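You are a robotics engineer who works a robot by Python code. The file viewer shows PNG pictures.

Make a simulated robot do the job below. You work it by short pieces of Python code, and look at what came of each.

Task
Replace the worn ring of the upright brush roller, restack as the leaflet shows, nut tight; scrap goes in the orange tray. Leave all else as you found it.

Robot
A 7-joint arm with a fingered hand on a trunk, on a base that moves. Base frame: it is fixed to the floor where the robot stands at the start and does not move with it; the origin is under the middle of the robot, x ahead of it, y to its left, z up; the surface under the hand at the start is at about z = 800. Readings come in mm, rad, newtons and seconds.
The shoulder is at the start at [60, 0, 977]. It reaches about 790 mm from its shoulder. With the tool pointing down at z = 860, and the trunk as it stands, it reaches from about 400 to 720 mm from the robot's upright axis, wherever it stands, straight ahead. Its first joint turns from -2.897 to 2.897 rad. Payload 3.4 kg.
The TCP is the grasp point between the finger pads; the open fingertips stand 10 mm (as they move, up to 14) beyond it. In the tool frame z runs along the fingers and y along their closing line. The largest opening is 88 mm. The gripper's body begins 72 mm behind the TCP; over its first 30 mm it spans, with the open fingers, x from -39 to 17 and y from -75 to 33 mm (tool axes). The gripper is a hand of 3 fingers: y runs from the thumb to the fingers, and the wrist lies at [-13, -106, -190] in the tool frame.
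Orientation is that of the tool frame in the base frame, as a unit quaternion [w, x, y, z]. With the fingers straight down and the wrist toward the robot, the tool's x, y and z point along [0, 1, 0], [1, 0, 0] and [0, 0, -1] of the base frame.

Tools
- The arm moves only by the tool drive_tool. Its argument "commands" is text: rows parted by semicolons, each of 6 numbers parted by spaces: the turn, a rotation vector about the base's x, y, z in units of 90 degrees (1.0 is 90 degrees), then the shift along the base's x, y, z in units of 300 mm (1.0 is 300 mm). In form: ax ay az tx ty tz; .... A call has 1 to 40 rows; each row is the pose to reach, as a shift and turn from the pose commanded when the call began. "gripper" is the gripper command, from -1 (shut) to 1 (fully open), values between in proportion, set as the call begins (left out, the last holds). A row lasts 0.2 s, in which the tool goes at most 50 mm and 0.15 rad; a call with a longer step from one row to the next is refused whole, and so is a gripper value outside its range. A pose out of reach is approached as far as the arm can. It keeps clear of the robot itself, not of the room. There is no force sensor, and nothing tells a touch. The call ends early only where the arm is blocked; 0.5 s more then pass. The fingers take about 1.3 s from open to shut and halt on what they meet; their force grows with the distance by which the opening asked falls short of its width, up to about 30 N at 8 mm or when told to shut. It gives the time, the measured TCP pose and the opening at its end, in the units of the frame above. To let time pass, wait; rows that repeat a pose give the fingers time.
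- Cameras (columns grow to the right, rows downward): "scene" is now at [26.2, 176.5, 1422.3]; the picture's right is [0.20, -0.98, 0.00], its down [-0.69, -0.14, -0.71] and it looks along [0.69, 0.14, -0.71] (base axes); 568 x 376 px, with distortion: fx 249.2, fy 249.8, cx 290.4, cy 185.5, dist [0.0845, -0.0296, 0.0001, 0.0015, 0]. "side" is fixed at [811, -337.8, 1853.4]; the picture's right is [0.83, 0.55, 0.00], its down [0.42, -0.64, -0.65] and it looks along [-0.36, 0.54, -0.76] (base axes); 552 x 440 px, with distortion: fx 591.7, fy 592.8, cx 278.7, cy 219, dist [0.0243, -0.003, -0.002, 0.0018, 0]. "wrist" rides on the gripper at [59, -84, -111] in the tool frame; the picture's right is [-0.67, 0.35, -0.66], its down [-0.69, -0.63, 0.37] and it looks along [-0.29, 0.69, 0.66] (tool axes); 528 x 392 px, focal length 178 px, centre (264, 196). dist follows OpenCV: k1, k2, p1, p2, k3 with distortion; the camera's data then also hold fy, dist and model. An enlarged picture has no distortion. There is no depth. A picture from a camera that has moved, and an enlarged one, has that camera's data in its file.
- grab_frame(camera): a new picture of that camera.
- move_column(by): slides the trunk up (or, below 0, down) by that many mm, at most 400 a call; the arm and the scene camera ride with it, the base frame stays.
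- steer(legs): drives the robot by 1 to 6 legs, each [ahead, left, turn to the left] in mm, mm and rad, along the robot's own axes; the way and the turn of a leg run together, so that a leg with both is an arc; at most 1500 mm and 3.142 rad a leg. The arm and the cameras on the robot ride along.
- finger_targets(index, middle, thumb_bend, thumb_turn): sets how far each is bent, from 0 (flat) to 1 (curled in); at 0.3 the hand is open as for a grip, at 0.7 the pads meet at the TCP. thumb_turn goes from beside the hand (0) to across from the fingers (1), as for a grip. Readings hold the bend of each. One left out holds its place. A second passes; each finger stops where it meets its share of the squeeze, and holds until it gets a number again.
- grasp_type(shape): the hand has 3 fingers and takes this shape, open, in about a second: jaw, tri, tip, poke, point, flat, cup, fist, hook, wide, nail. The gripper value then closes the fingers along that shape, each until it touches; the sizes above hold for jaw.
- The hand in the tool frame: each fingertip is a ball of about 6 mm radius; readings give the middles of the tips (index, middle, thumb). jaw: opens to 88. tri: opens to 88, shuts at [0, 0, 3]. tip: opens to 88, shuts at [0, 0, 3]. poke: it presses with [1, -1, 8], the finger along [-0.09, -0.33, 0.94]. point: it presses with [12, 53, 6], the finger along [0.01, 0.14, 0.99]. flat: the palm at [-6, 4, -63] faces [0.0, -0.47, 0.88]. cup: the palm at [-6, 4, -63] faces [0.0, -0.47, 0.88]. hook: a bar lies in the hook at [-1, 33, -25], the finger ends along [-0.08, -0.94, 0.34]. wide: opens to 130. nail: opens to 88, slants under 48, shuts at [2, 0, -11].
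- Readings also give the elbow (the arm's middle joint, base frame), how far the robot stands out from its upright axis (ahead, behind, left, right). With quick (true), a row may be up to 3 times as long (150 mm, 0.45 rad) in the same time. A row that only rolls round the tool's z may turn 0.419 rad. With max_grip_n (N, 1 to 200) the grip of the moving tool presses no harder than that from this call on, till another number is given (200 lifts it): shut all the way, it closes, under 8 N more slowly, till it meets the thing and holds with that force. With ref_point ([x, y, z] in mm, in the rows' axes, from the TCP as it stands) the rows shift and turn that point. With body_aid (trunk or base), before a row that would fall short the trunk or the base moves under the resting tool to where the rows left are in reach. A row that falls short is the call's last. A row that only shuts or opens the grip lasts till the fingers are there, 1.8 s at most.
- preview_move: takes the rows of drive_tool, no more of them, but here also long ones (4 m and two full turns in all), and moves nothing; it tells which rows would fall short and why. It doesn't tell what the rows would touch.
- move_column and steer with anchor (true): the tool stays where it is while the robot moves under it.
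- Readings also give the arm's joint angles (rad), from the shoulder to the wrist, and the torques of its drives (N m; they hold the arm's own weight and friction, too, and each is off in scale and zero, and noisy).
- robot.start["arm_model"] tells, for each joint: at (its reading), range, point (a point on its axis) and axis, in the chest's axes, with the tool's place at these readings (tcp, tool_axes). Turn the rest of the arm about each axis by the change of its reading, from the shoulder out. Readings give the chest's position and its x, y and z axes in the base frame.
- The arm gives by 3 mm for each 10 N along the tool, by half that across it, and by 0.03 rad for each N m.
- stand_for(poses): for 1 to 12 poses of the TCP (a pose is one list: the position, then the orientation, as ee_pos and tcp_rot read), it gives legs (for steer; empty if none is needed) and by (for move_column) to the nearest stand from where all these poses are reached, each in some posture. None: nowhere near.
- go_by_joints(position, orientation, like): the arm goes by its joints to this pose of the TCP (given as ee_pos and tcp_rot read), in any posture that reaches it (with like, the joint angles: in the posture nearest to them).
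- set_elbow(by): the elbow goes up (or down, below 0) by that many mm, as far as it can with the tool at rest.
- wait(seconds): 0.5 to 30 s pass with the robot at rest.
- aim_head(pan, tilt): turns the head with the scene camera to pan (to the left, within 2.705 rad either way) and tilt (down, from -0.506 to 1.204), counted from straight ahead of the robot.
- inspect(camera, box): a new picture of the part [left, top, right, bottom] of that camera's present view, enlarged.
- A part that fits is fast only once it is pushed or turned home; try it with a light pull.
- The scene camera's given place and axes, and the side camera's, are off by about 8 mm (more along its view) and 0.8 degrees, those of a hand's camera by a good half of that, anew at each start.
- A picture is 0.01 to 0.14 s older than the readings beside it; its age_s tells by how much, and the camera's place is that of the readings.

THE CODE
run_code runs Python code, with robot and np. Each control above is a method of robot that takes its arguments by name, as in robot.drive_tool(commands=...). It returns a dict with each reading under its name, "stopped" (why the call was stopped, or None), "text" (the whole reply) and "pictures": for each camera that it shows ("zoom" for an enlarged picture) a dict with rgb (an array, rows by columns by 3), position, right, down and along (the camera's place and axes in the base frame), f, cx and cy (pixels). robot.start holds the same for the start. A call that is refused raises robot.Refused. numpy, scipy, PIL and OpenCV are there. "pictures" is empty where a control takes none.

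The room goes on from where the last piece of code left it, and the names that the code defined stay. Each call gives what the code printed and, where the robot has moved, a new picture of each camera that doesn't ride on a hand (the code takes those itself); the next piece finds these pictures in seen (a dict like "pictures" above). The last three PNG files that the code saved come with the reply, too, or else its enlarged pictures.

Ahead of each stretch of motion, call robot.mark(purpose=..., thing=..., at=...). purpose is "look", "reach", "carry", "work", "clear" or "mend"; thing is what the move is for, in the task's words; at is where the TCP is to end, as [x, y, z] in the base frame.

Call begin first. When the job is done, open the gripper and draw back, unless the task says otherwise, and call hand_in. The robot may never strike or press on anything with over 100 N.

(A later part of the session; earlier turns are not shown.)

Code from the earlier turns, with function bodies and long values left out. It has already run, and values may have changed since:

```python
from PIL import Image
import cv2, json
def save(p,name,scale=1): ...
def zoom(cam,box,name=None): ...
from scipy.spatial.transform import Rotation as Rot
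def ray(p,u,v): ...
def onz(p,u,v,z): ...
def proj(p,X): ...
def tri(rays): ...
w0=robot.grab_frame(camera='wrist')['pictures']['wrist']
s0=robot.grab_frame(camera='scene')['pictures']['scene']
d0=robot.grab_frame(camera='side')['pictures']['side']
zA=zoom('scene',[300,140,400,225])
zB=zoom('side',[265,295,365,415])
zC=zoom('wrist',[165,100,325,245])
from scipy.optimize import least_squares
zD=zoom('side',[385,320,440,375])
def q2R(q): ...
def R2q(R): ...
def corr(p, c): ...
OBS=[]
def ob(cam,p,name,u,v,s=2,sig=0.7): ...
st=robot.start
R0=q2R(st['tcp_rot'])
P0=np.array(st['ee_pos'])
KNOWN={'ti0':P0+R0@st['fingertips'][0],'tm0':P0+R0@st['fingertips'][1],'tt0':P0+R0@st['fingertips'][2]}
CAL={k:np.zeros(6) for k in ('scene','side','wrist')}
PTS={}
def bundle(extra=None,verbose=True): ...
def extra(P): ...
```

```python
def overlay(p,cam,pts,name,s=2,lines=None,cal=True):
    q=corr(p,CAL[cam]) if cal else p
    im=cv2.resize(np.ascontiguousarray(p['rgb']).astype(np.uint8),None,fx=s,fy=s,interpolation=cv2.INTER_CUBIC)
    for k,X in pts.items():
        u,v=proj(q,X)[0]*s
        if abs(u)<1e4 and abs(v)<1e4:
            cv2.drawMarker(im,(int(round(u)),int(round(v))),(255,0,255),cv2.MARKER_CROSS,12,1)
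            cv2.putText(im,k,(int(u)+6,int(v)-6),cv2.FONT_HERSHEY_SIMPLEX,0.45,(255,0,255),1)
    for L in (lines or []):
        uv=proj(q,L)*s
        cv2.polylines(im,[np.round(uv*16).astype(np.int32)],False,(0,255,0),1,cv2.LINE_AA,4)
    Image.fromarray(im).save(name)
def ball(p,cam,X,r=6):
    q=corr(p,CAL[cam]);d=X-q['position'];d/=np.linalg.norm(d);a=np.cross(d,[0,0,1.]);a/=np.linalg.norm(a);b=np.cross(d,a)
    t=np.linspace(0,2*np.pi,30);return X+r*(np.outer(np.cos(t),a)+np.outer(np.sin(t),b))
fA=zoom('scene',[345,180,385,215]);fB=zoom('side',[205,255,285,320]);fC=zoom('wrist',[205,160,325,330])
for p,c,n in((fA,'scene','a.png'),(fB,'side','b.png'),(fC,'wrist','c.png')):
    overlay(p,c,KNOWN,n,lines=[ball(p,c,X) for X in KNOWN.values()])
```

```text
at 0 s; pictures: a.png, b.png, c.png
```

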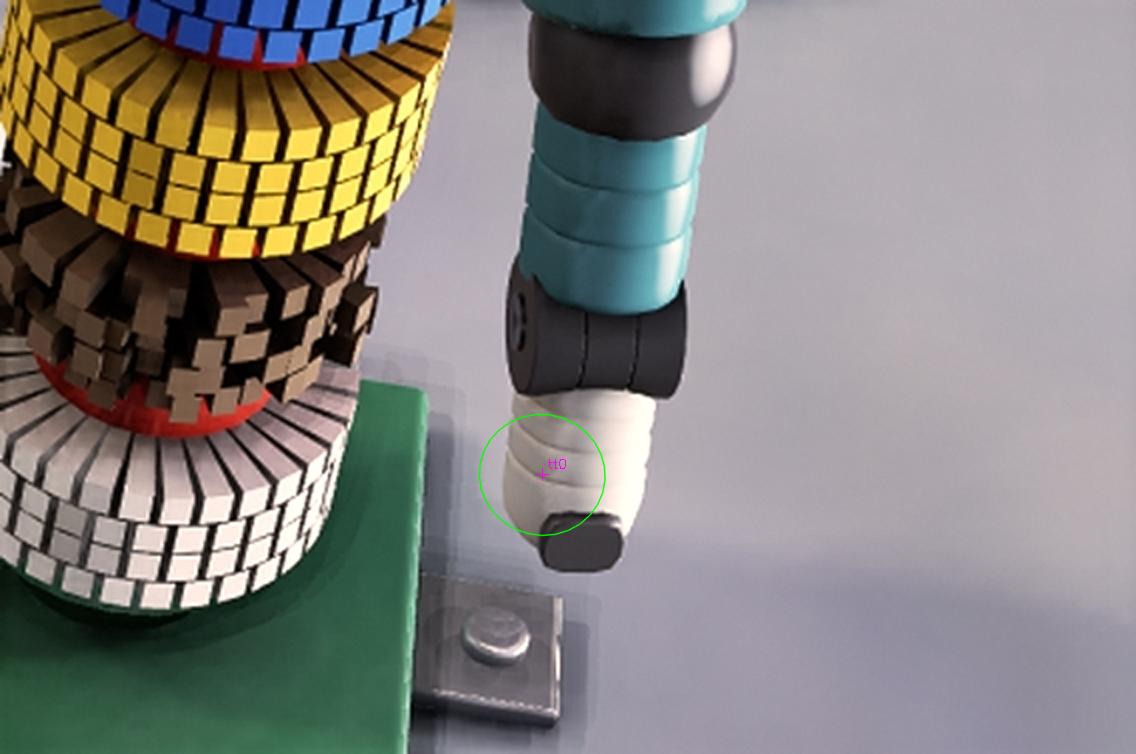

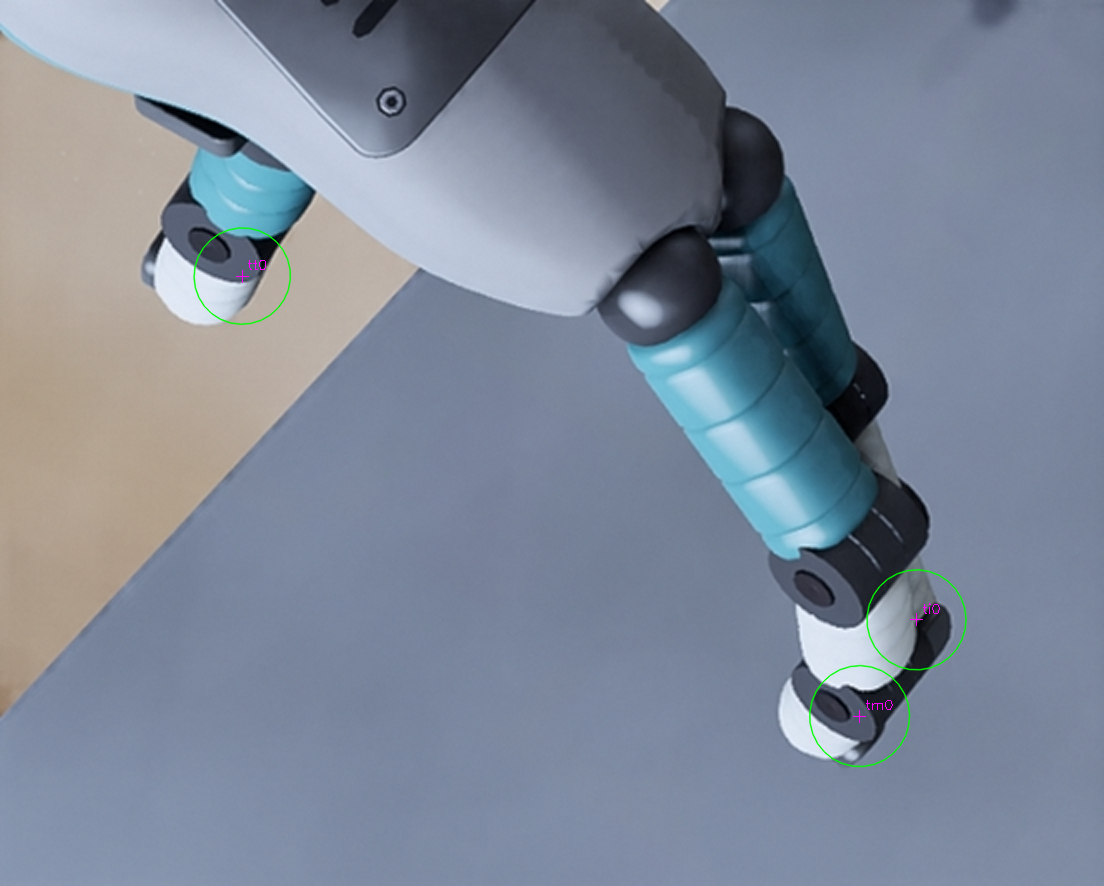

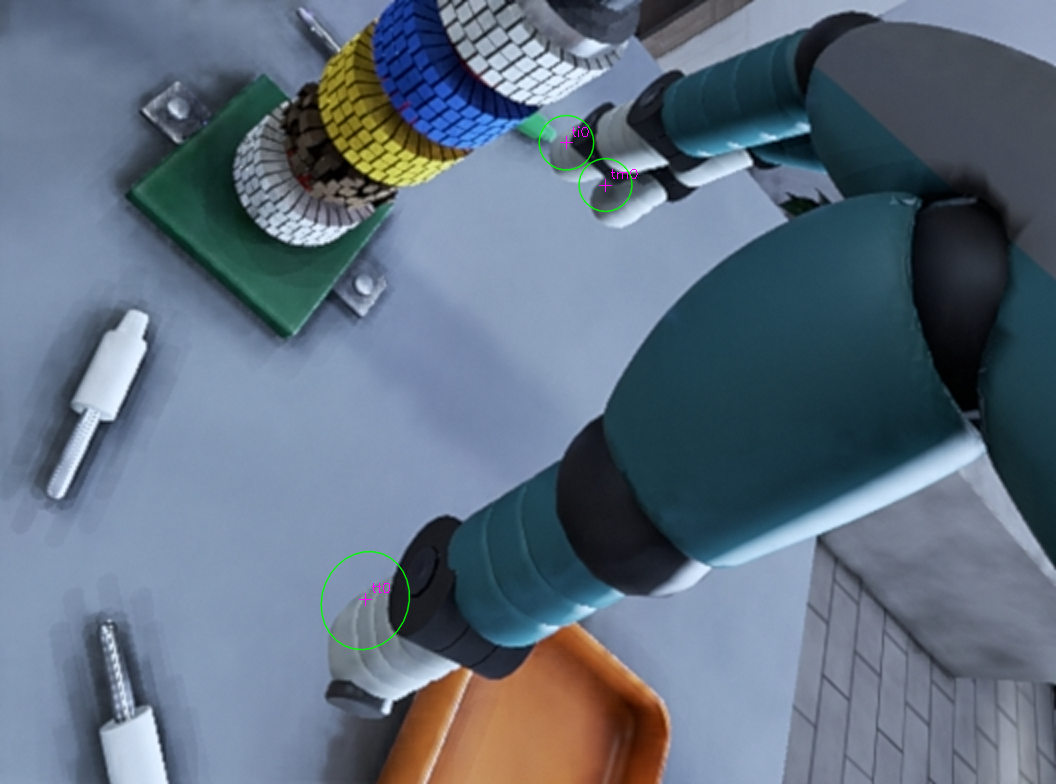

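```python
ob('scene',fA,'tt0',573,490,sig=3)
ob('side',fB,'tt0',203,276,sig=3);ob('side',fB,'tm0',825,712,sig=3)
ob('wrist',fC,'ti0',577,157,sig=1.5);ob('wrist',fC,'tm0',615,201,sig=1.5);ob('wrist',fC,'tt0',375,655,sig=3)
bundle(extra)
def topdown(p,cam,z,xr=(300,850),yr=(-300,450),s=1.6,grid=50):
    q=corr(p,CAL[cam])
    xs=np.arange(xr[1],xr[0],-1/s);ys=np.arange(yr[1],yr[0],-1/s)
    X,Y=np.meshgrid(xs,ys,indexing='ij')
    uv=proj(q,np.stack([X.ravel(),Y.ravel(),np.full(X.size,z)],1)).reshape(X.shape+(2,)).astype(np.float32)
    im=cv2.remap(np.ascontiguousarray(p['rgb']).astype(np.uint8),uv[...,0]-.5,uv[...,1]-.5,cv2.INTER_CUBIC)
    if grid:
        for x in range(int(np.ceil(xr[0]/grid)*grid),int(xr[1]),grid):
            r=int(round((xr[1]-x)*s));cv2.line(im,(0,r),(im.shape[1],r),(255,255,0),1);cv2.putText(im,str(x),(2,r-2),cv2.FONT_HERSHEY_SIMPLEX,0.4,(255,0,0),1)
        for y in range(int(np.ceil(yr[0]/grid)*grid),int(yr[1]),grid):
            c=int(round((yr[1]-y)*s));cv2.line(im,(c,0),(c,im.shape[0]),(255,255,0),1);cv2.putText(im,str(y),(c+2,12),cv2.FONT_HERSHEY_SIMPLEX,0.4,(255,0,0),1)
    return im
for p,c,n in((s0,'scene','a.png'),(d0,'side','b.png'),(w0,'wrist','c.png')):
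    Image.fromarray(topdown(p,c,803,xr=(280,900))).save(n)
```

```text
res [('wr', 'nr', 2.3), ('wr', 'tt0', 2.0)]
scene [-0.  -0.2  3.3] [0.74 0.07 0.45]
side [-0.6 -1.4  3.4] [0.   0.05 0.07]
wrist [-1.7 -5.   6. ] [-0.06 -0.4  -0.03]
bl [586.  170.9 807.1]
br [583.2  56.7 806.2]
fl [632.  156.5 806.9]
fr [628.4  67.1 807. ]
nl [541.8 160.  807. ]
nr [540.1  71.5 806.8]
nut [ 585.6  113.9 1023.1]
pe [621.5 234.  806.4]
pt [625.3 301.  806.4]
sp [715.9 273.9 822.9]
wt [678.4 166.4 806.7]
at 0 s; pictures: a.png, b.png, c.png
```

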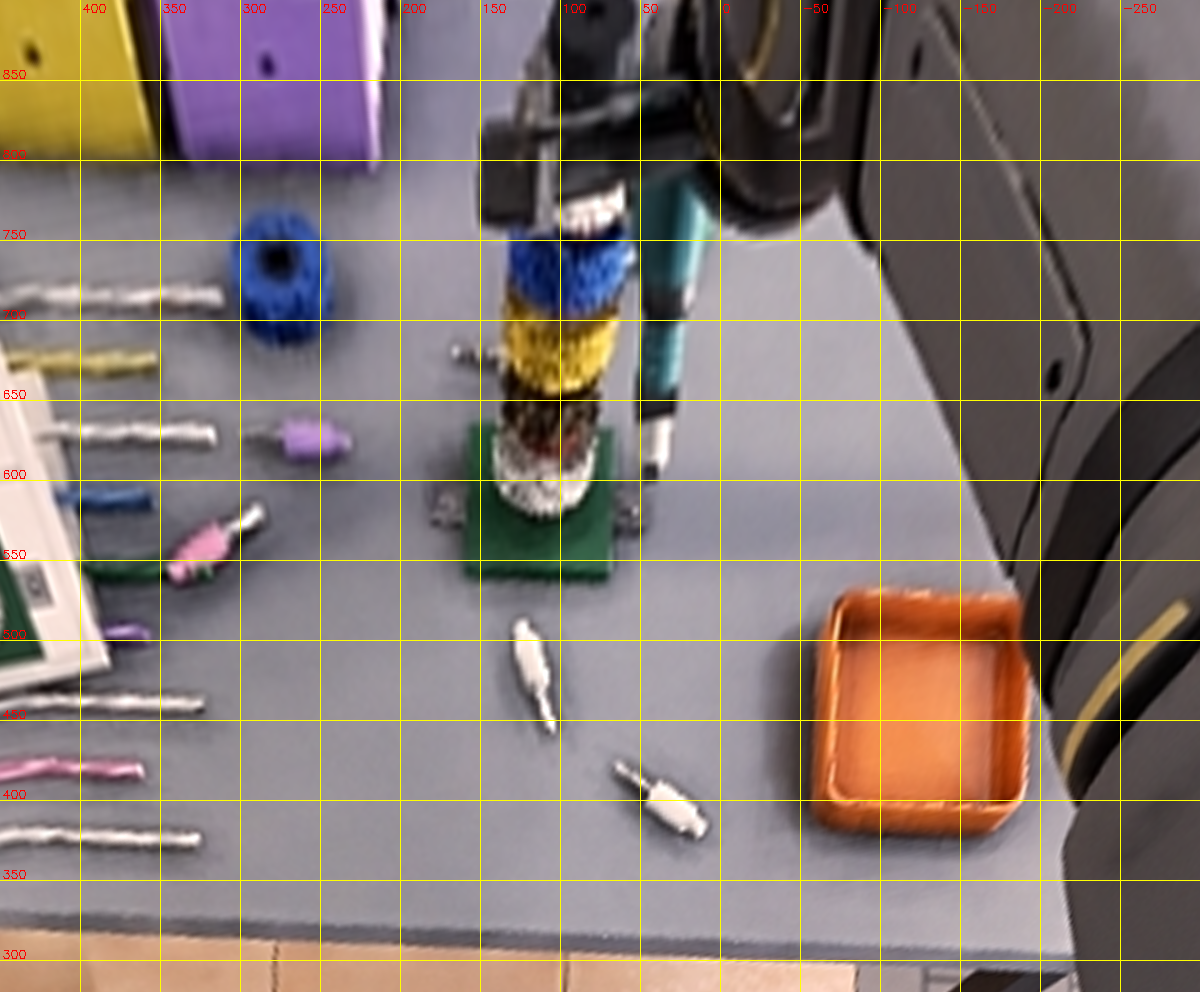

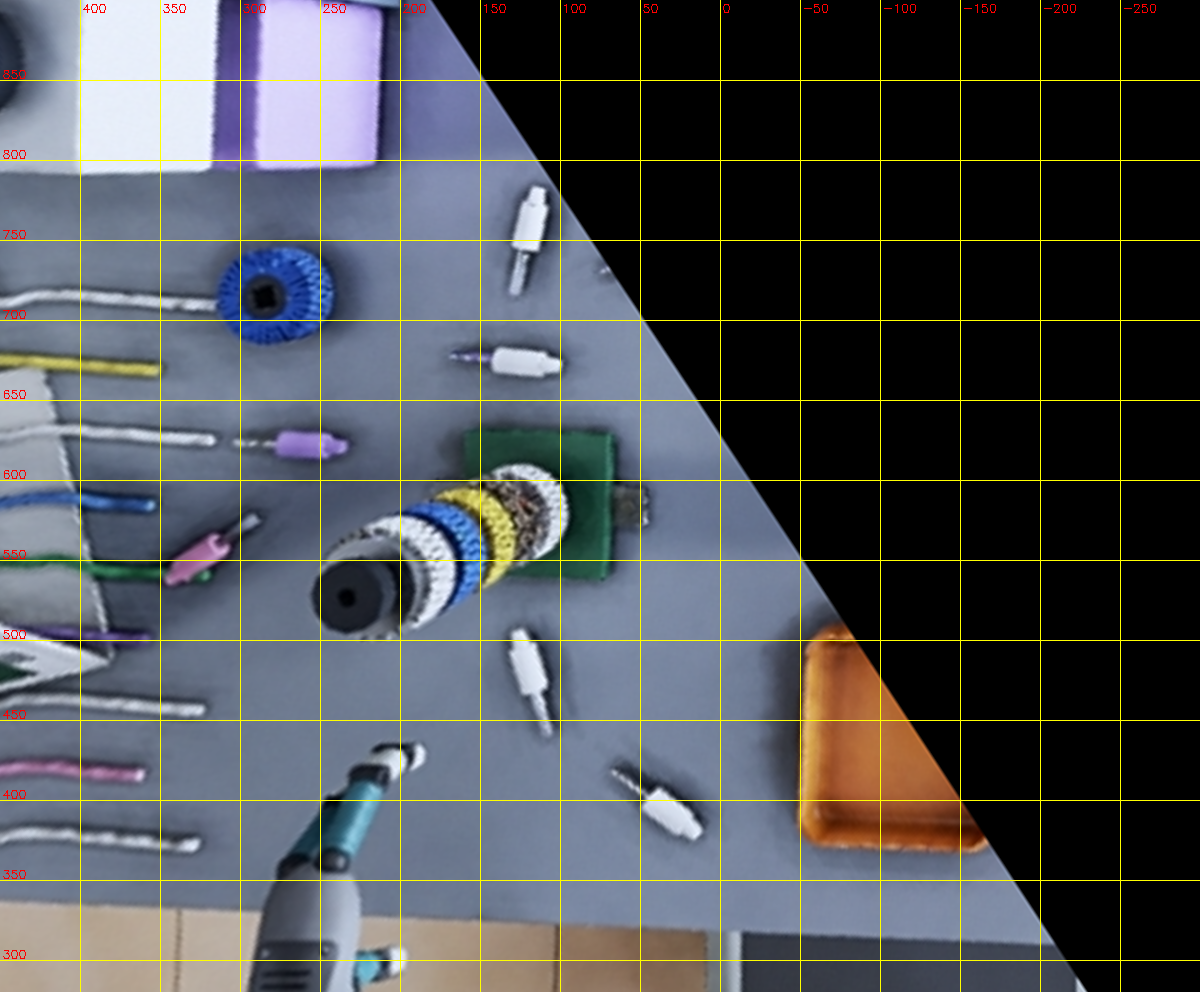

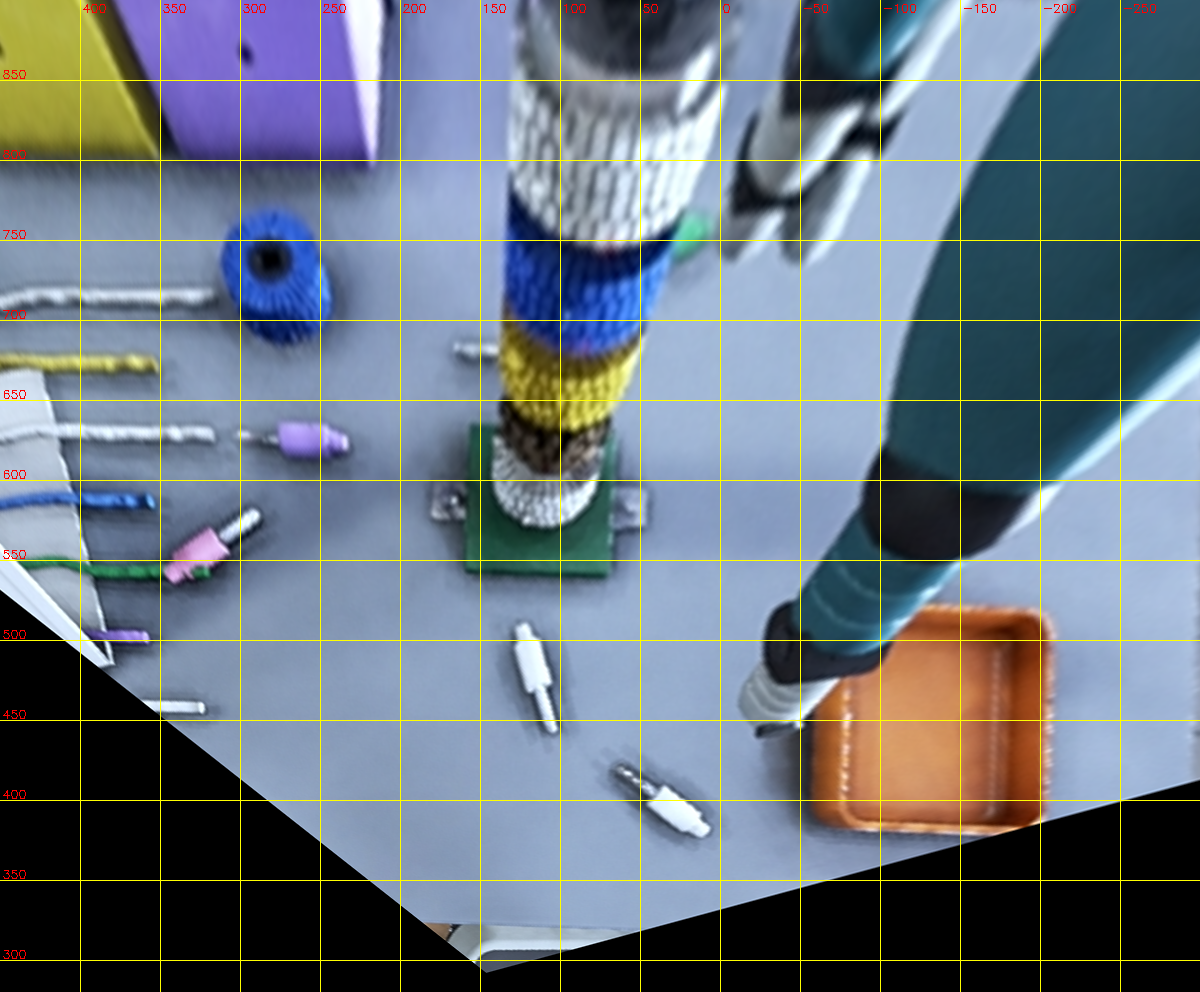

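```python
def circ(c,r,z,n=48):
    t=np.linspace(0,2*np.pi,n+1);return np.stack([c[0]+r*np.cos(t),c[1]+r*np.sin(t),np.full(n+1,float(z))],1)
def sq(c,a,z,yaw):
    t=np.radians(yaw+45+90*np.arange(5));r=a/np.sqrt(2);return np.stack([c[0]+r*np.cos(t),c[1]+r*np.sin(t),np.full(5,float(z))],1)
qD=corr(zD,CAL['side'])
hs=[onz(qD,u/2,v/2,822.9) for u,v in((508,298),(616,335),(589,429),(480,390))]
print(np.round(hs,1));
for i in range(4):
    d=hs[(i+1)%4]-hs[i];print(np.linalg.norm(d).round(2),np.degrees(np.arctan2(d[1],d[0])).round(1))
SP=np.mean(hs,0)
overlay(zD,'side',{},'a.png',lines=[circ(SP,30,822.9),circ(SP,30,798),circ(SP,15,822.9)])
AX=PTS['nut'][:2]
qA=corr(zA,CAL['scene']);qB=corr(zB,CAL['side']);qC=corr(zC,CAL['wrist'])
def zfront(q,u,v,r):
    o,d=ray(q,u/2,v/2);a=d[:2]@d[:2];b=2*d[:2]@(o[:2]-AX);c=(o[:2]-AX)@(o[:2]-AX)-r*r
    t=(-b-np.sqrt(b*b-4*a*c))/(2*a);return (o+t*d)[2].round(1)
print('scene',[zfront(qA,*uv,30) for uv in((527,606),(530,562),(555,461),(558,409),(573,381),(576,329),(595,295))])
print('side',[zfront(qB,*uv,30) for uv in((528,668),(530,622),(542,536),(545,487),(548,462),(550,411),(556,386),(558,333))])
print('nut',[np.linalg.norm(onz(qB,u/2,v/2,1023.1)[:2]-AX).round(1) for u,v in((569,85),(612,97),(640,127),(647,166),(631,203),(596,224),(554,226),(513,211),(489,182),(483,146),(498,110),(529,90))])
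print('nutang',[np.degrees(np.arctan2(*(onz(qB,u/2,v/2,1023.1)[:2]-AX)[::-1])).round(1) for u,v in((569,85),(612,97),(640,127),(647,166),(631,203),(596,224),(554,226),(513,211),(489,182),(483,146),(498,110),(529,90))])
print('nutbottom',zfront(qB,555,256,18),'washer',zfront(qB,560,297,25),zfront(qB,560,315,25))
overlay(zB,'side',{},'b.png',lines=[circ(AX,18,1023.1),circ(AX,25,1007),circ(AX,30,1000),circ(AX,30,975)])
overlay(zC,'wrist',{},'c.png',lines=[circ(AX,18,1023.1),circ(AX,25,1007),circ(AX,30,1000),circ(AX,30,975)])
```

```text
[[708.1 279.2 822.9]
 [721.1 281.8 822.9]
 [723.7 268.5 822.9]
 [710.6 266.1 822.9]]
13.25 11.3
13.54 -78.8
13.33 -169.5
13.36 100.9
scene [np.float64(828.5), np.float64(851.2), np.float64(900.8), np.float64(924.1), np.float64(936.9), np.float64(958.6), np.float64(973.1)]
side [np.float64(831.0), np.float64(856.7), np.float64(902.5), np.float64(927.2), np.float64(939.5), np.float64(963.8), np.float64(975.4), np.float64(999.3)]
nut [np.float64(18.2), np.float64(18.6), np.float64(18.3), np.float64(17.9), np.float64(18.1), np.float64(17.8), np.float64(17.5), np.float64(18.0), np.float64(17.9), np.float64(17.9), np.float64(18.4), np.float64(18.3)]
nutang [np.float64(118.1), np.float64(87.2), np.float64(57.2), np.float64(25.6), np.float64(-6.6), np.float64(-36.9), np.float64(-66.6), np.float64(-97.4), np.float64(-125.6), np.float64(-154.9), np.float64(173.8), np.float64(146.5)]
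nutbottom 1011.3 washer 1006.1 998.3
at 0 s; pictures: a.png, b.png, c.png
```

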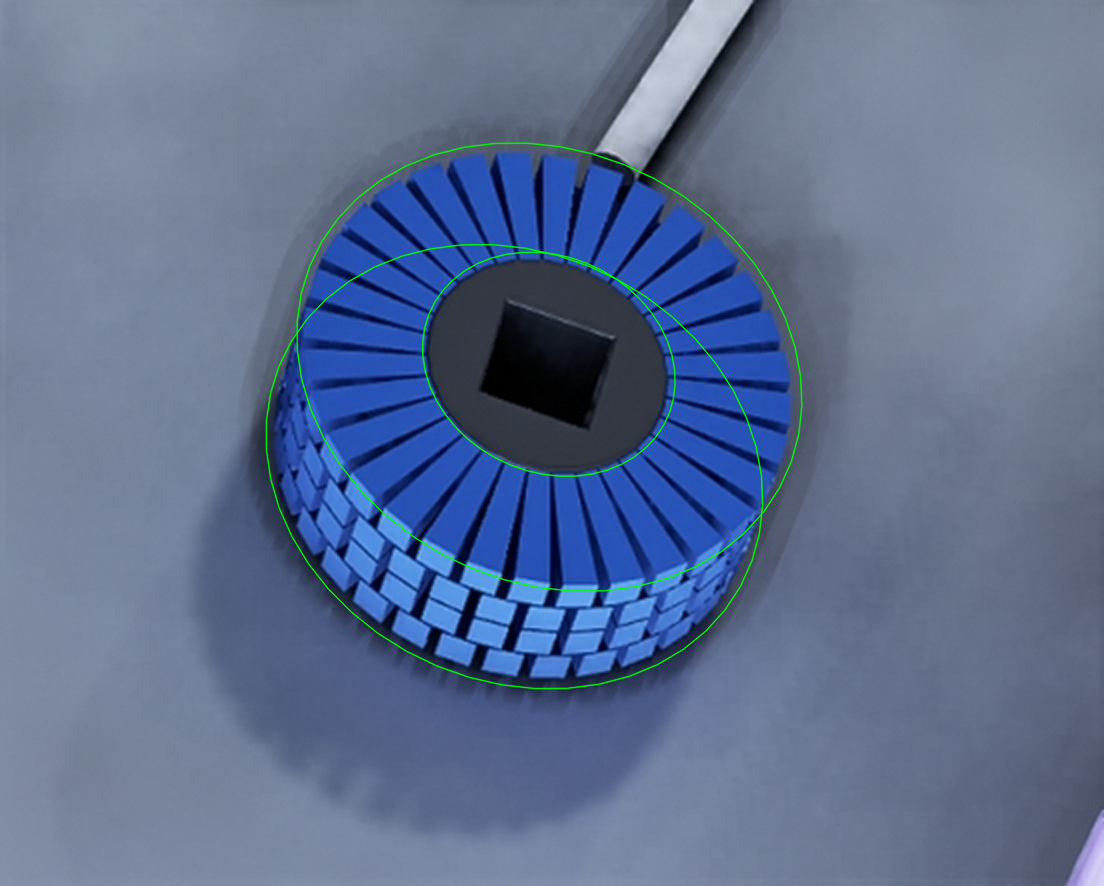

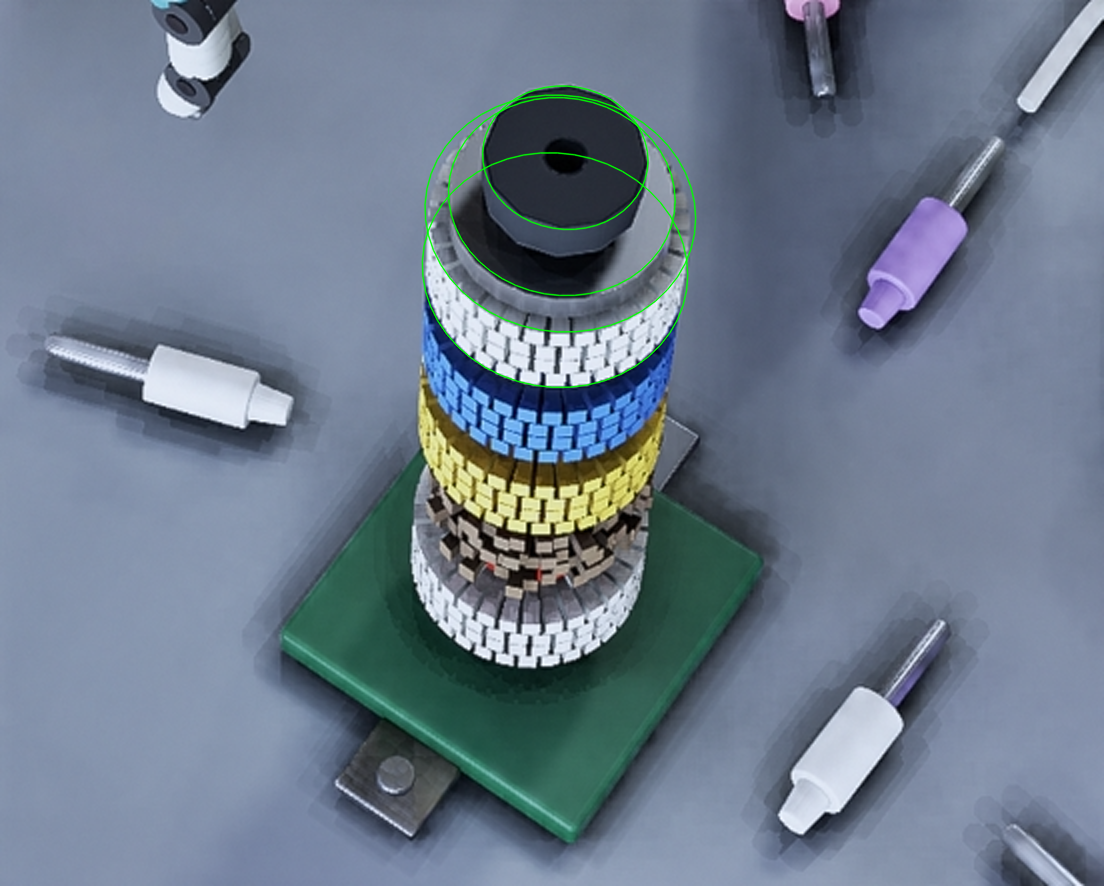

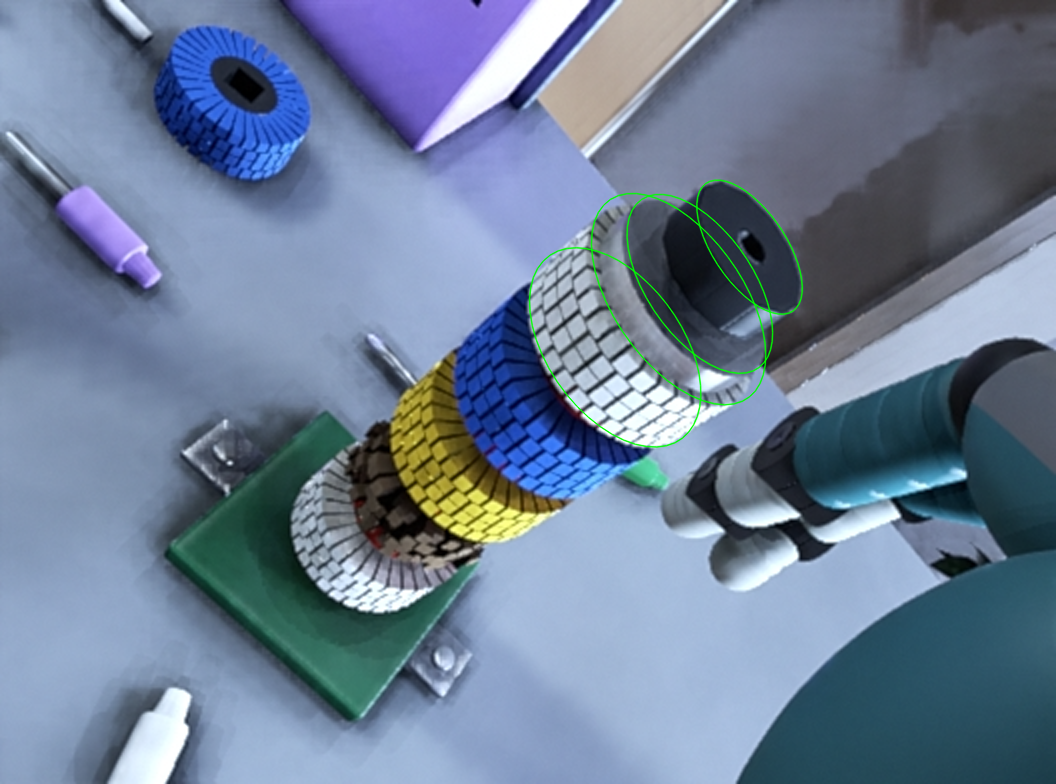

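```python
AM=robot.start['arm_model']
def fk(q,full=False):
    T=np.eye(4);pts=[]
    for i in range(7):
        a=np.array(AM['axis'][i]);a=a/np.linalg.norm(a);p=np.array(AM['point'][i])
        pts.append(T[:3,:3]@p+T[:3,3])
        Ri=Rot.from_rotvec(a*(q[i]-AM['at'][i])).as_matrix();Ti=np.eye(4);Ti[:3,:3]=Ri;Ti[:3,3]=p-Ri@p;T=T@Ti
    P=T[:3,:3]@np.array(AM['tcp'])+T[:3,3];R=T[:3,:3]@np.array(AM['tool_axes']).T
    return (P,R,pts) if full else (P,R)
LIM=np.array(AM['range'])
def ik(P,R,q0,chest):
    def r(q):
        p,Rr=fk(q);return np.concatenate([(p+chest-P),300*Rot.from_matrix(Rr@R.T).as_rotvec(),0.5*(q-q0)])
    s=least_squares(r,np.clip(q0,LIM[:,0]+.02,LIM[:,1]-.02),bounds=(LIM[:,0]+.01,LIM[:,1]-.01))
    return s.x,np.linalg.norm(s.fun[:6])
RD=np.array([[0,1,0],[1,0,0],[0,0,-1.]]).T
def Rz(a): return Rot.from_euler('z',a,degrees=True).as_matrix()
def Rdown(psi): return Rz(psi)@RD
def Rside(phi,th=40):
    t=np.radians(th);z=np.array([np.sin(t),0,-np.cos(t)]);x=np.array([np.cos(t),0,np.sin(t)]);return Rz(phi)@np.stack([x,np.cross(z,x),z],1)
q00=np.array(st['joint angles'])
for dx,dy,dz in((0,0,0),(0,0,70),(0,0,140),(60,40,70),(80,50,140),(100,50,100)):
    ch=np.array([dx,dy,978.7+dz]);out=[]
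    for sgn in(-1,1):
        q=q00.copy();last=None
        for psi in range(0,200,10):
            q,e=ik(np.array([585.6,113.9,1019]),Rdown(sgn*psi),q,ch)
            if e>1: break
            last=(sgn*psi,q.round(2).tolist())
        out.append(last)
    print((dx,dy,dz),out)
CMD={'P':P0.copy(),'R':RD.copy()}
def rowstr(poses,Pc=None,Rc=None):
    Pc=CMD['P'] if Pc is None else Pc;Rc=CMD['R'] if Rc is None else Rc
    rows=[]
    for P,R in poses:
        rv=Rot.from_matrix(R@Rc.T).as_rotvec()/(np.pi/2);t=(np.array(P)-Pc)/300
        rows.append(' '.join('%.5f'%v for v in list(rv)+list(t)))
    return '; '.join(rows)
for sgn in(-1,1):
    r=robot.preview_move(commands=rowstr([([585.6,113.9,1060],Rdown(0))]+[([585.6,113.9,1019],Rdown(sgn*a)) for a in range(0,160,15)]))
    print(r['text'])
```

```text
(0, 0, 0) [(-70, [-0.45, 0.87, -0.12, 0.53, -0.56, 1.74, 1.5]), (80, [0.17, 0.89, 0.6, 0.56, 0.14, 1.54, -1.21])]
(0, 0, 70) [(-80, [-0.49, 0.93, -0.2, 0.66, -0.48, 1.68, 1.73]), (90, [0.25, 0.99, 0.75, 0.69, 0.03, 1.48, -1.39])]
(0, 0, 140) [(-90, [-0.52, 1.09, -0.35, 0.62, -0.3, 1.67, 1.89]), (100, [0.26, 1.19, 0.94, 0.65, -0.2, 1.5, -1.54])]
(60, 40, 70) [(-120, [-0.36, 0.89, -0.09, 0.72, -0.4, 2.0, 2.31]), (130, [0.16, 0.99, 0.52, 0.6, 0.14, 1.94, -2.03])]
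(80, 50, 140) [(-150, [-0.32, 0.98, -0.19, 0.8, -0.06, 1.98, 2.77]), (160, [0.23, 1.13, 0.84, 0.74, -0.33, 1.99, -2.42])]
(100, 50, 100) [(-150, [-0.41, 0.84, -0.33, 0.93, -0.0, 2.0, 2.73]), (160, [0.09, 0.87, 0.36, 0.88, 0.07, 1.98, -2.56])]
would fall short: row 8, 9, 10, 11, 12 (row 8: the arm is stretched; short by 2.0 mm and 0.297 rad; no clear posture reaches the last pose from here; it does with the base 212.0 mm ahead and 212.0 to the left; with body_aid the robot looks for a place from which the rows are in reach)
fingertips at the last pose, as now bent (base frame): [[547.0, 84.0, 1018.0], [539.0, 96.0, 1017.0], [630.0, 138.0, 1019.0]]
would fall short: row 8, 9, 10, 11, 12 (row 8: the arm is stretched; short by 1.0 mm and 0.122 rad; no clear posture reaches the last pose from here; it does with the base 200.0 mm ahead and 0.0 to the left; with body_aid the robot looks for a place from which the rows are in reach)
fingertips at the last pose, as now bent (base frame): [[542.0, 133.0, 1018.0], [548.0, 146.0, 1017.0], [630.0, 88.0, 1019.0]]
at 0 s; pictures: scene, side
```

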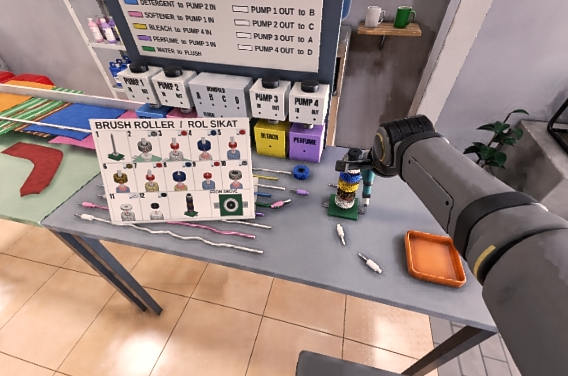

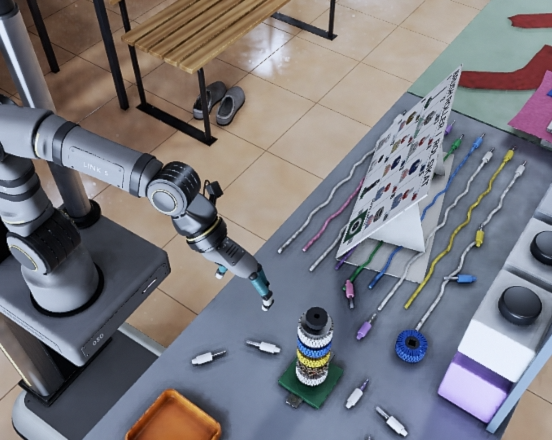

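```python
cs=corr(s0,CAL['scene']);cd=corr(d0,CAL['side'])
print('chest corner',tri([ray(cs,752/2.5,880/2.5),ray(cd,412/2.5,628/2.5)]))
print('table corner',onz(cs,1245/2.5,825/2.5,799),'leg top',onz(cs,1200/2.5,830/2.5,770))
print('leaflet corners',tri([ray(cs,622/2.5,294/2.5),ray(cd,1070/2.5,488/2.5)]),tri([ray(cs,638/2.5,545/2.5),ray(cd,840/2.5,645/2.5)]))
print('pump4 top front right',tri([ray(cs,810/2.5,243/2.5),ray(cd,1340/2.5,885/2.5)]))
for ch in (np.array([75,50,1078.7]),np.array([90,50,1098.7])):
    for sgn in(-1,1):
        q=q00.copy();last=None
        for psi in range(0,200,5):
            q,e=ik(np.array([585.6,113.9,1030]),Rdown(sgn*psi),q,ch)
            if e>1: break
            last=(sgn*psi,q.round(2).tolist())
        print(last)
    for n,P,R in(('top',[585,114,1050],Rside(25)),('worn',[585,114,884],Rside(25)),('spare',[716,274,817],Rside(37)),('S1',[590,-45,817],Rside(25)),('S2',[640,-140,817],Rside(25)),('S3',[700,-60,817],Rside(25)),('L',[480,220,817],Rside(25)),('tray',[440,-115,825],Rside(25)),('tray2',[440,-115,825],Rside(-30,25)),('nut',[480,220,815],Rdown(60))):
        q,e=ik(np.array(P),R,q00,ch);print(n,q.round(2),round(e,1))
```

```text
chest corner (array([167.02393689, 184.52856907, 814.96260933]), [0.9746635740692744, 0.9746635740692566])
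table corner [ 299.97203292 -223.61191555  799.        ] leg top [ 299.74863482 -202.21704635  770.        ]
leaflet corners (array([ 634.46441562,  416.88743083, 1063.4298742 ]), [0.5510165693899338, 0.5510165693897995]) (array([486.20388261, 381.42563062, 803.83505562]), [0.6657738177215944, 0.6657738177214866])
pump4 top front right (array([ 897.18845341,  232.61646443, 1022.84399429]), [7.70553438481463, 7.705534384814386])
(-130, [-0.32, 0.85, -0.05, 0.84, -0.34, 1.98, 2.49])
(145, [0.17, 1.0, 0.56, 0.67, 0.01, 2.0, -2.26])
top [ 1.34 -0.74  1.42  2.2   0.5   0.31  1.3 ] 0.0
worn [-0.31  0.48  0.05  2.26  1.11 -0.69  0.48] 0.0
spare [-0.34  1.1   0.24  1.36  1.31 -0.69 -0.03] 0.0
S1 [ 0.21  0.72  0.02  2.21  0.3  -0.72  0.85] 0.0
S2 [ 0.49  0.85  0.09  1.89  0.07 -0.51  0.83] 0.0
S3 [ 0.13  0.92 -0.05  1.73  0.46 -0.43  0.72] 0.0
L [-0.65  0.72  0.2   2.28  1.35 -1.    0.72] 0.0
tray [ 1.82  1.06  0.86  2.56 -0.08 -0.79 -0.06] 14.0
tray2 [-1.    1.09 -1.07  2.33  0.49  0.32  1.96] 0.0
nut [ 0.54  0.77  0.8   2.21 -0.82 -0.04 -0.22] 0.0
(-145, [-0.28, 0.86, -0.04, 0.89, -0.21, 1.99, 2.74])
(160, [0.11, 0.95, 0.44, 0.79, -0.0, 2.0, -2.54])
top [ 1.3  -0.76  1.43  2.28  0.54  0.25  1.29] 0.0
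worn [-0.33  0.53  0.04  2.3   1.03 -0.74  0.59] 0.0
spare [-0.38  1.12  0.2   1.41  1.25 -0.69  0.08] 0.0
S1 [ 0.23  0.79  0.03  2.23  0.27 -0.8   0.88] 0.0
S2 [ 0.52  0.89  0.09  1.92  0.04 -0.58  0.84] 0.0
S3 [ 0.16  0.95 -0.01  1.76  0.41 -0.5   0.75] 0.0
L [-0.69  0.79  0.2   2.28  1.33 -1.02  0.81] 0.0
tray [ 1.74  1.04  0.7   2.56 -0.25 -0.85  0.09] 11.6
tray2 [-0.99  1.13 -1.    2.36  0.59  0.26  1.92] 0.0
nut [ 0.31  0.71  0.55  2.25 -0.99 -0.21  0.03] 0.0
at 0 s; pictures: none, as the robot has not moved
```

```python
LAST={}
def upd(r,sync=False,quiet=False):
    LAST.clear();LAST.update(r)
    P=np.array(r['ee_pos']);R=q2R(r['tcp_rot'])
    if sync: CMD['P']=P.copy();CMD['R']=R.copy()
    if not quiet:
        print('t',r['t'],'stop',r['stopped'],'P',P,'dP',(P-CMD['P']).round(1),'dR',np.degrees(Rot.from_matrix(R@CMD['R'].T).as_rotvec()).round(2),'w',r['grip_width'],'tips',r.get('fingertips'),'\n  q',r['joint angles'],'tau',r['joint torques'],'chest',r['chest position'])
    return r
robot.mark(purpose='reach',thing='nut of the brush roller',at=[521,161,1124])
upd(robot.move_column(by=100),True)
r=upd(robot.steer(legs=[[65,70,0]]),True);print(r['text'])
w1=robot.grab_frame(camera='wrist')['pictures']['wrist'];save(w1,'w.png',2)
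```

```text
t 1.7 stop None P [ 455.1   91.2 1124.3] dP [0. 0. 0.] dR [0. 0. 0.] w 87.7 tips [[5.1, 49.0, 1.5], [-9.2, 50.4, 2.9], [0.2, -49.4, 1.2]] 
  q [-0.035, -0.176, 0.204, 1.934, -0.164, 0.757, 0.328] tau [-0.2, -3.79, -0.58, -5.14, -0.06, -0.39, -0.02] chest [-0.4, 0.8, 1076.2]
t 3.2 stop None P [ 522.4  159.9 1126. ] dP [0. 0. 0.] dR [0. 0. 0.] w 87.7 tips [[5.1, 49.0, 1.5], [-9.2, 50.4, 2.9], [0.2, -49.4, 1.2]] 
  q [-0.035, -0.176, 0.204, 1.93, -0.164, 0.759, 0.328] tau [-0.32, -3.44, -0.69, -5.42, -0.08, -0.38, -0.05] chest [64.4, 71.1, 1076.6]
t: 3.2
ee_pos: [522.4, 159.9, 1126.0]
tcp_rot: [0.001, 0.708, 0.706, 0.0]
grip_width: 87.7
shape: jaw
bend: [0.3, 0.3, 0.3, 0.97]
fingertips: [[5.1, 49.0, 1.5], [-9.2, 50.4, 2.9], [0.2, -49.4, 1.2]]
joint angles: [-0.035, -0.176, 0.204, 1.93, -0.164, 0.759, 0.328]
joint torques: [-0.32, -3.44, -0.69, -5.42, -0.08, -0.38, -0.05]
elbow: [113.1, 77.3, 1338.9]
trunk travel left (down, up): [-550.0, 40.0]
robot x, y, heading: [65.1, 66.8, -0.0]
stands out: [520.0, 279.0, 279.0, 279.0]
chest position: [64.4, 71.1, 1076.6]
chest axes: [[1.0, -0.0018, 0.0004], [0.0018, 1.0, -0.0009], [-0.0004, 0.0009, 1.0]]
head pan, tilt: [0.199, 0.785]
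at 3 s; pictures: scene, side, w.png
```

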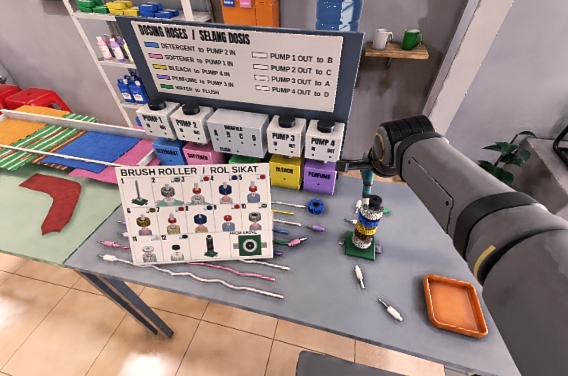

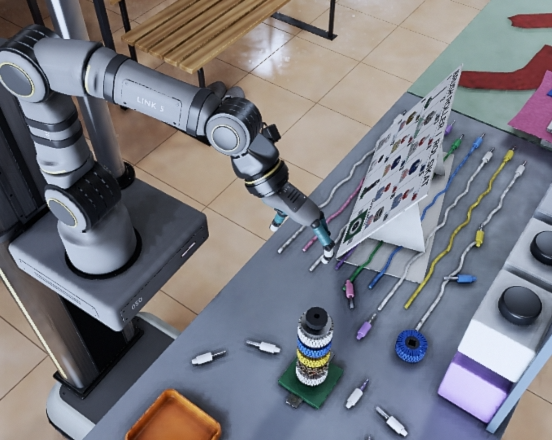

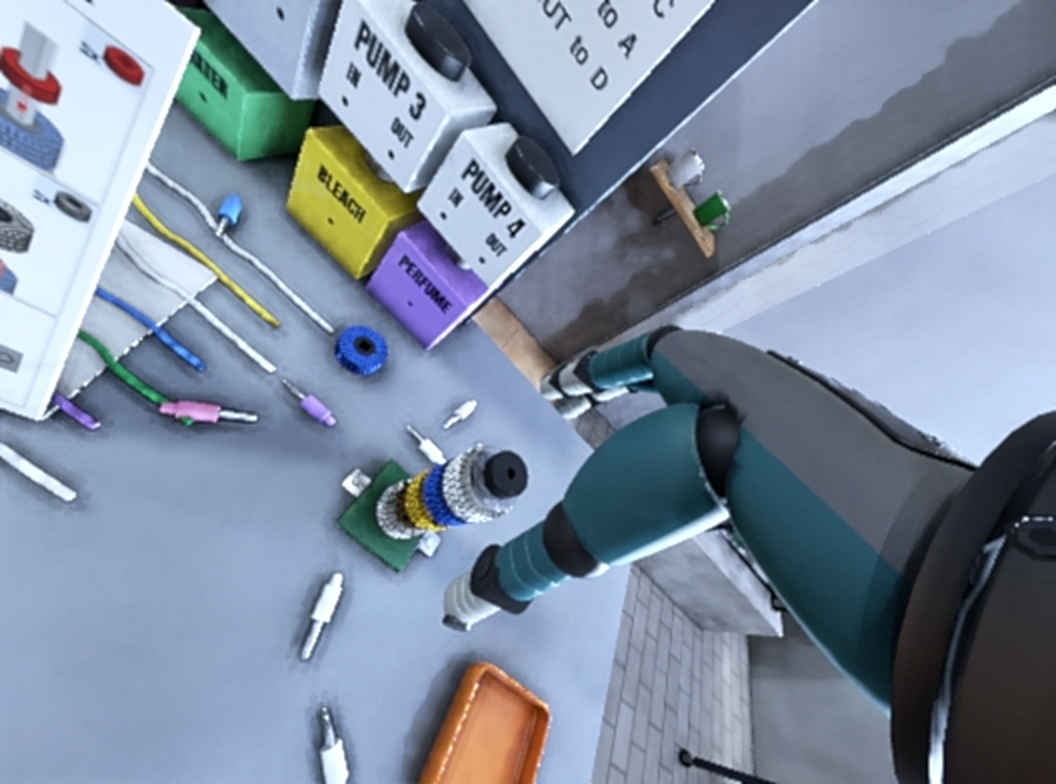

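```python
def rowstr(poses,Pc=None,Rc=None):
    Pc=CMD['P'] if Pc is None else Pc;Rc=CMD['R'] if Rc is None else Rc
    rows=[];prev=np.zeros(3)
    for P,R in poses:
        rv=Rot.from_matrix(R@Rc.T).as_rotvec();a=np.linalg.norm(rv)
        if a>1e-6:
            alt=rv*(a-2*np.pi)/a
            if np.linalg.norm(alt-prev)<np.linalg.norm(rv-prev): rv=alt
        prev=rv
        rows.append(' '.join('%.5f'%v for v in list(rv/(np.pi/2))+list((np.array(P)-Pc)/300)))
    return '; '.join(rows)
def path(wps,v=40,w=0.13,blend=25,start=None,ease=2):
    """wps: list of (P,R[,vmax]); rounded corners, eased ends; returns rows"""
    P,R=(CMD['P'],CMD['R']) if start is None else start
    Ps=[np.array(P,float)];Qs=[Rot.from_matrix(R).as_quat()];dt=0.05
    for wp in wps:
        P2,R2=np.array(wp[0],float),wp[1];vv=wp[2] if len(wp)>2 else v
        rv=Rot.from_matrix(R2@R.T).as_rotvec()
        T=max(np.linalg.norm(P2-P)/vv,np.linalg.norm(rv)/w,dt);n=int(np.ceil(T/dt))
        for i in range(1,n+1):
            Ps.append(P+(P2-P)*i/n);q=(Rot.from_rotvec(rv*i/n)*Rot.from_matrix(R)).as_quat()
            Qs.append(q if q@Qs[-1]>0 else -q)
        P,R=P2,R2
    A=np.hstack([np.array(Ps),np.array(Qs)]);k=max(1,int(ease/dt))
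    A=np.vstack([np.repeat(A[:1],k-1,0),A,np.repeat(A[-1:],k-1,0)])
    A=np.stack([np.convolve(A[:,j],np.ones(k)/k,'valid') for j in range(7)],1)
    n=int(np.ceil((len(A)-1)*dt));idx=np.linspace(0,len(A)-1,n+1)[1:]
    B=np.stack([np.interp(idx,np.arange(len(A)),A[:,j]) for j in range(7)],1)
    return [(b[:3],Rot.from_quat(b[3:]/np.linalg.norm(b[3:])).as_matrix()) for b in B]
def go(poses,quiet=False,**kw):
    assert len(poses)<=40,len(poses)
    r=robot.drive_tool(commands=rowstr(poses),**kw)
    CMD['P'],CMD['R']=np.array(poses[-1][0],float),poses[-1][1]
    upd(r,quiet=quiet)
    if r['stopped']: print('STOPPED',r['text'])
    return r
def prev(poses):
    if len(poses)>40: poses=[poses[int(i)] for i in np.linspace(0,len(poses)-1,40)]
    print(len(poses),robot.preview_move(commands=rowstr(poses))['text'].split('\nfingertips')[0])
def gcmd(width): return float(np.clip(width/88*2-1,-1,1))
AX=np.array([585.6,113.9])
ap=path([([*AX,1052],Rdown(-108.5))])
prev(ap)
prev(ap+[([*AX,1019],Rdown(a)) for a in np.arange(-108.5,142,10)])
```

```text
17 every row is in reach
40 every row is in reach
at 3 s; pictures: scene, side
```

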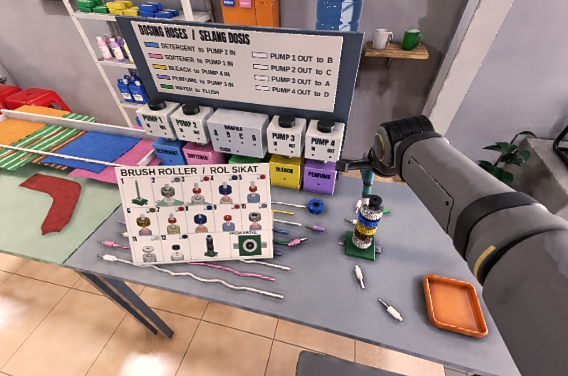

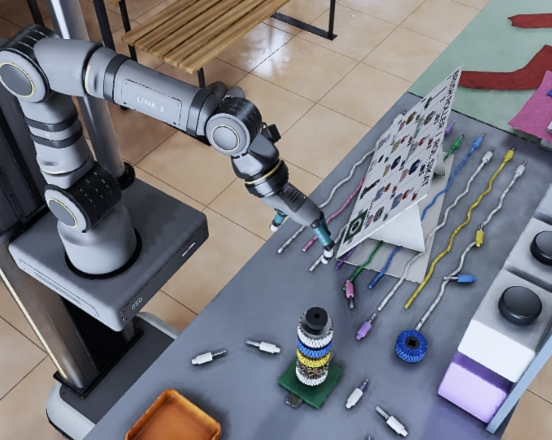

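```python
zE=zoom('wrist',[150,150,290,300]);save(zE,'a.png',2)
robot.mark(purpose='reach',thing='nut of the brush roller',at=[*AX,1019])
go(path([([*AX,1048],Rdown(-108.5))]),gripper=gcmd(56))
w2=robot.grab_frame(camera='wrist')['pictures']['wrist']
def zat(cam,X,half,name=None,s=2):
    p=robot.grab_frame(camera=cam)['pictures'][cam];q=corr(p,CAL[cam]);u,v=proj(q,X)[0]
    d=(np.array(X)-q['position'])@q['along'];h=half*p['f']/d;H,W=p['rgb'].shape[:2];hw=h*W/H
    l=float(np.clip(u-hw,0,max(0,W-2*hw)));t=float(np.clip(v-h,0,max(0,H-2*h)))
    z=zoom(cam,[int(l),int(t),int(min(W,l+2*hw)),int(min(H,t+2*h))])
    if name: save(z,name,s)
    return z
def tips():
    P=np.array(LAST['ee_pos']);R=q2R(LAST['tcp_rot']);return {k:P+R@np.array(v) for k,v in zip('imt',LAST['fingertips'])}
zF=zat('wrist',[*AX,1000],75);overlay(zF,'wrist',{**tips(),**{k:PTS[k] for k in('nut','nl','nr','fl','fr','br','bl')}},'b.png')
zG=zat('side',[*AX,1035],55);overlay(zG,'side',{**tips(),'nut':PTS['nut']},'c.png')
```

```text
t 7.7 stop None P [ 585.5  114.7 1047.4] dP [-0.1  0.8 -0.6] dR [ 0.09 -0.13  0.08] w 55.7 tips [[4.3, 34.3, 3.8], [-9.2, 33.6, 3.2], [-0.6, -34.0, 2.5]] 
  q [-0.169, 0.696, 0.229, 1.052, -0.646, 1.822, 2.239] tau [-0.31, -10.16, 0.01, -4.67, -0.41, 0.37, -0.05] chest [64.7, 70.9, 1076.6]
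at 8 s; pictures: scene, side, a.png, b.png, c.png
```

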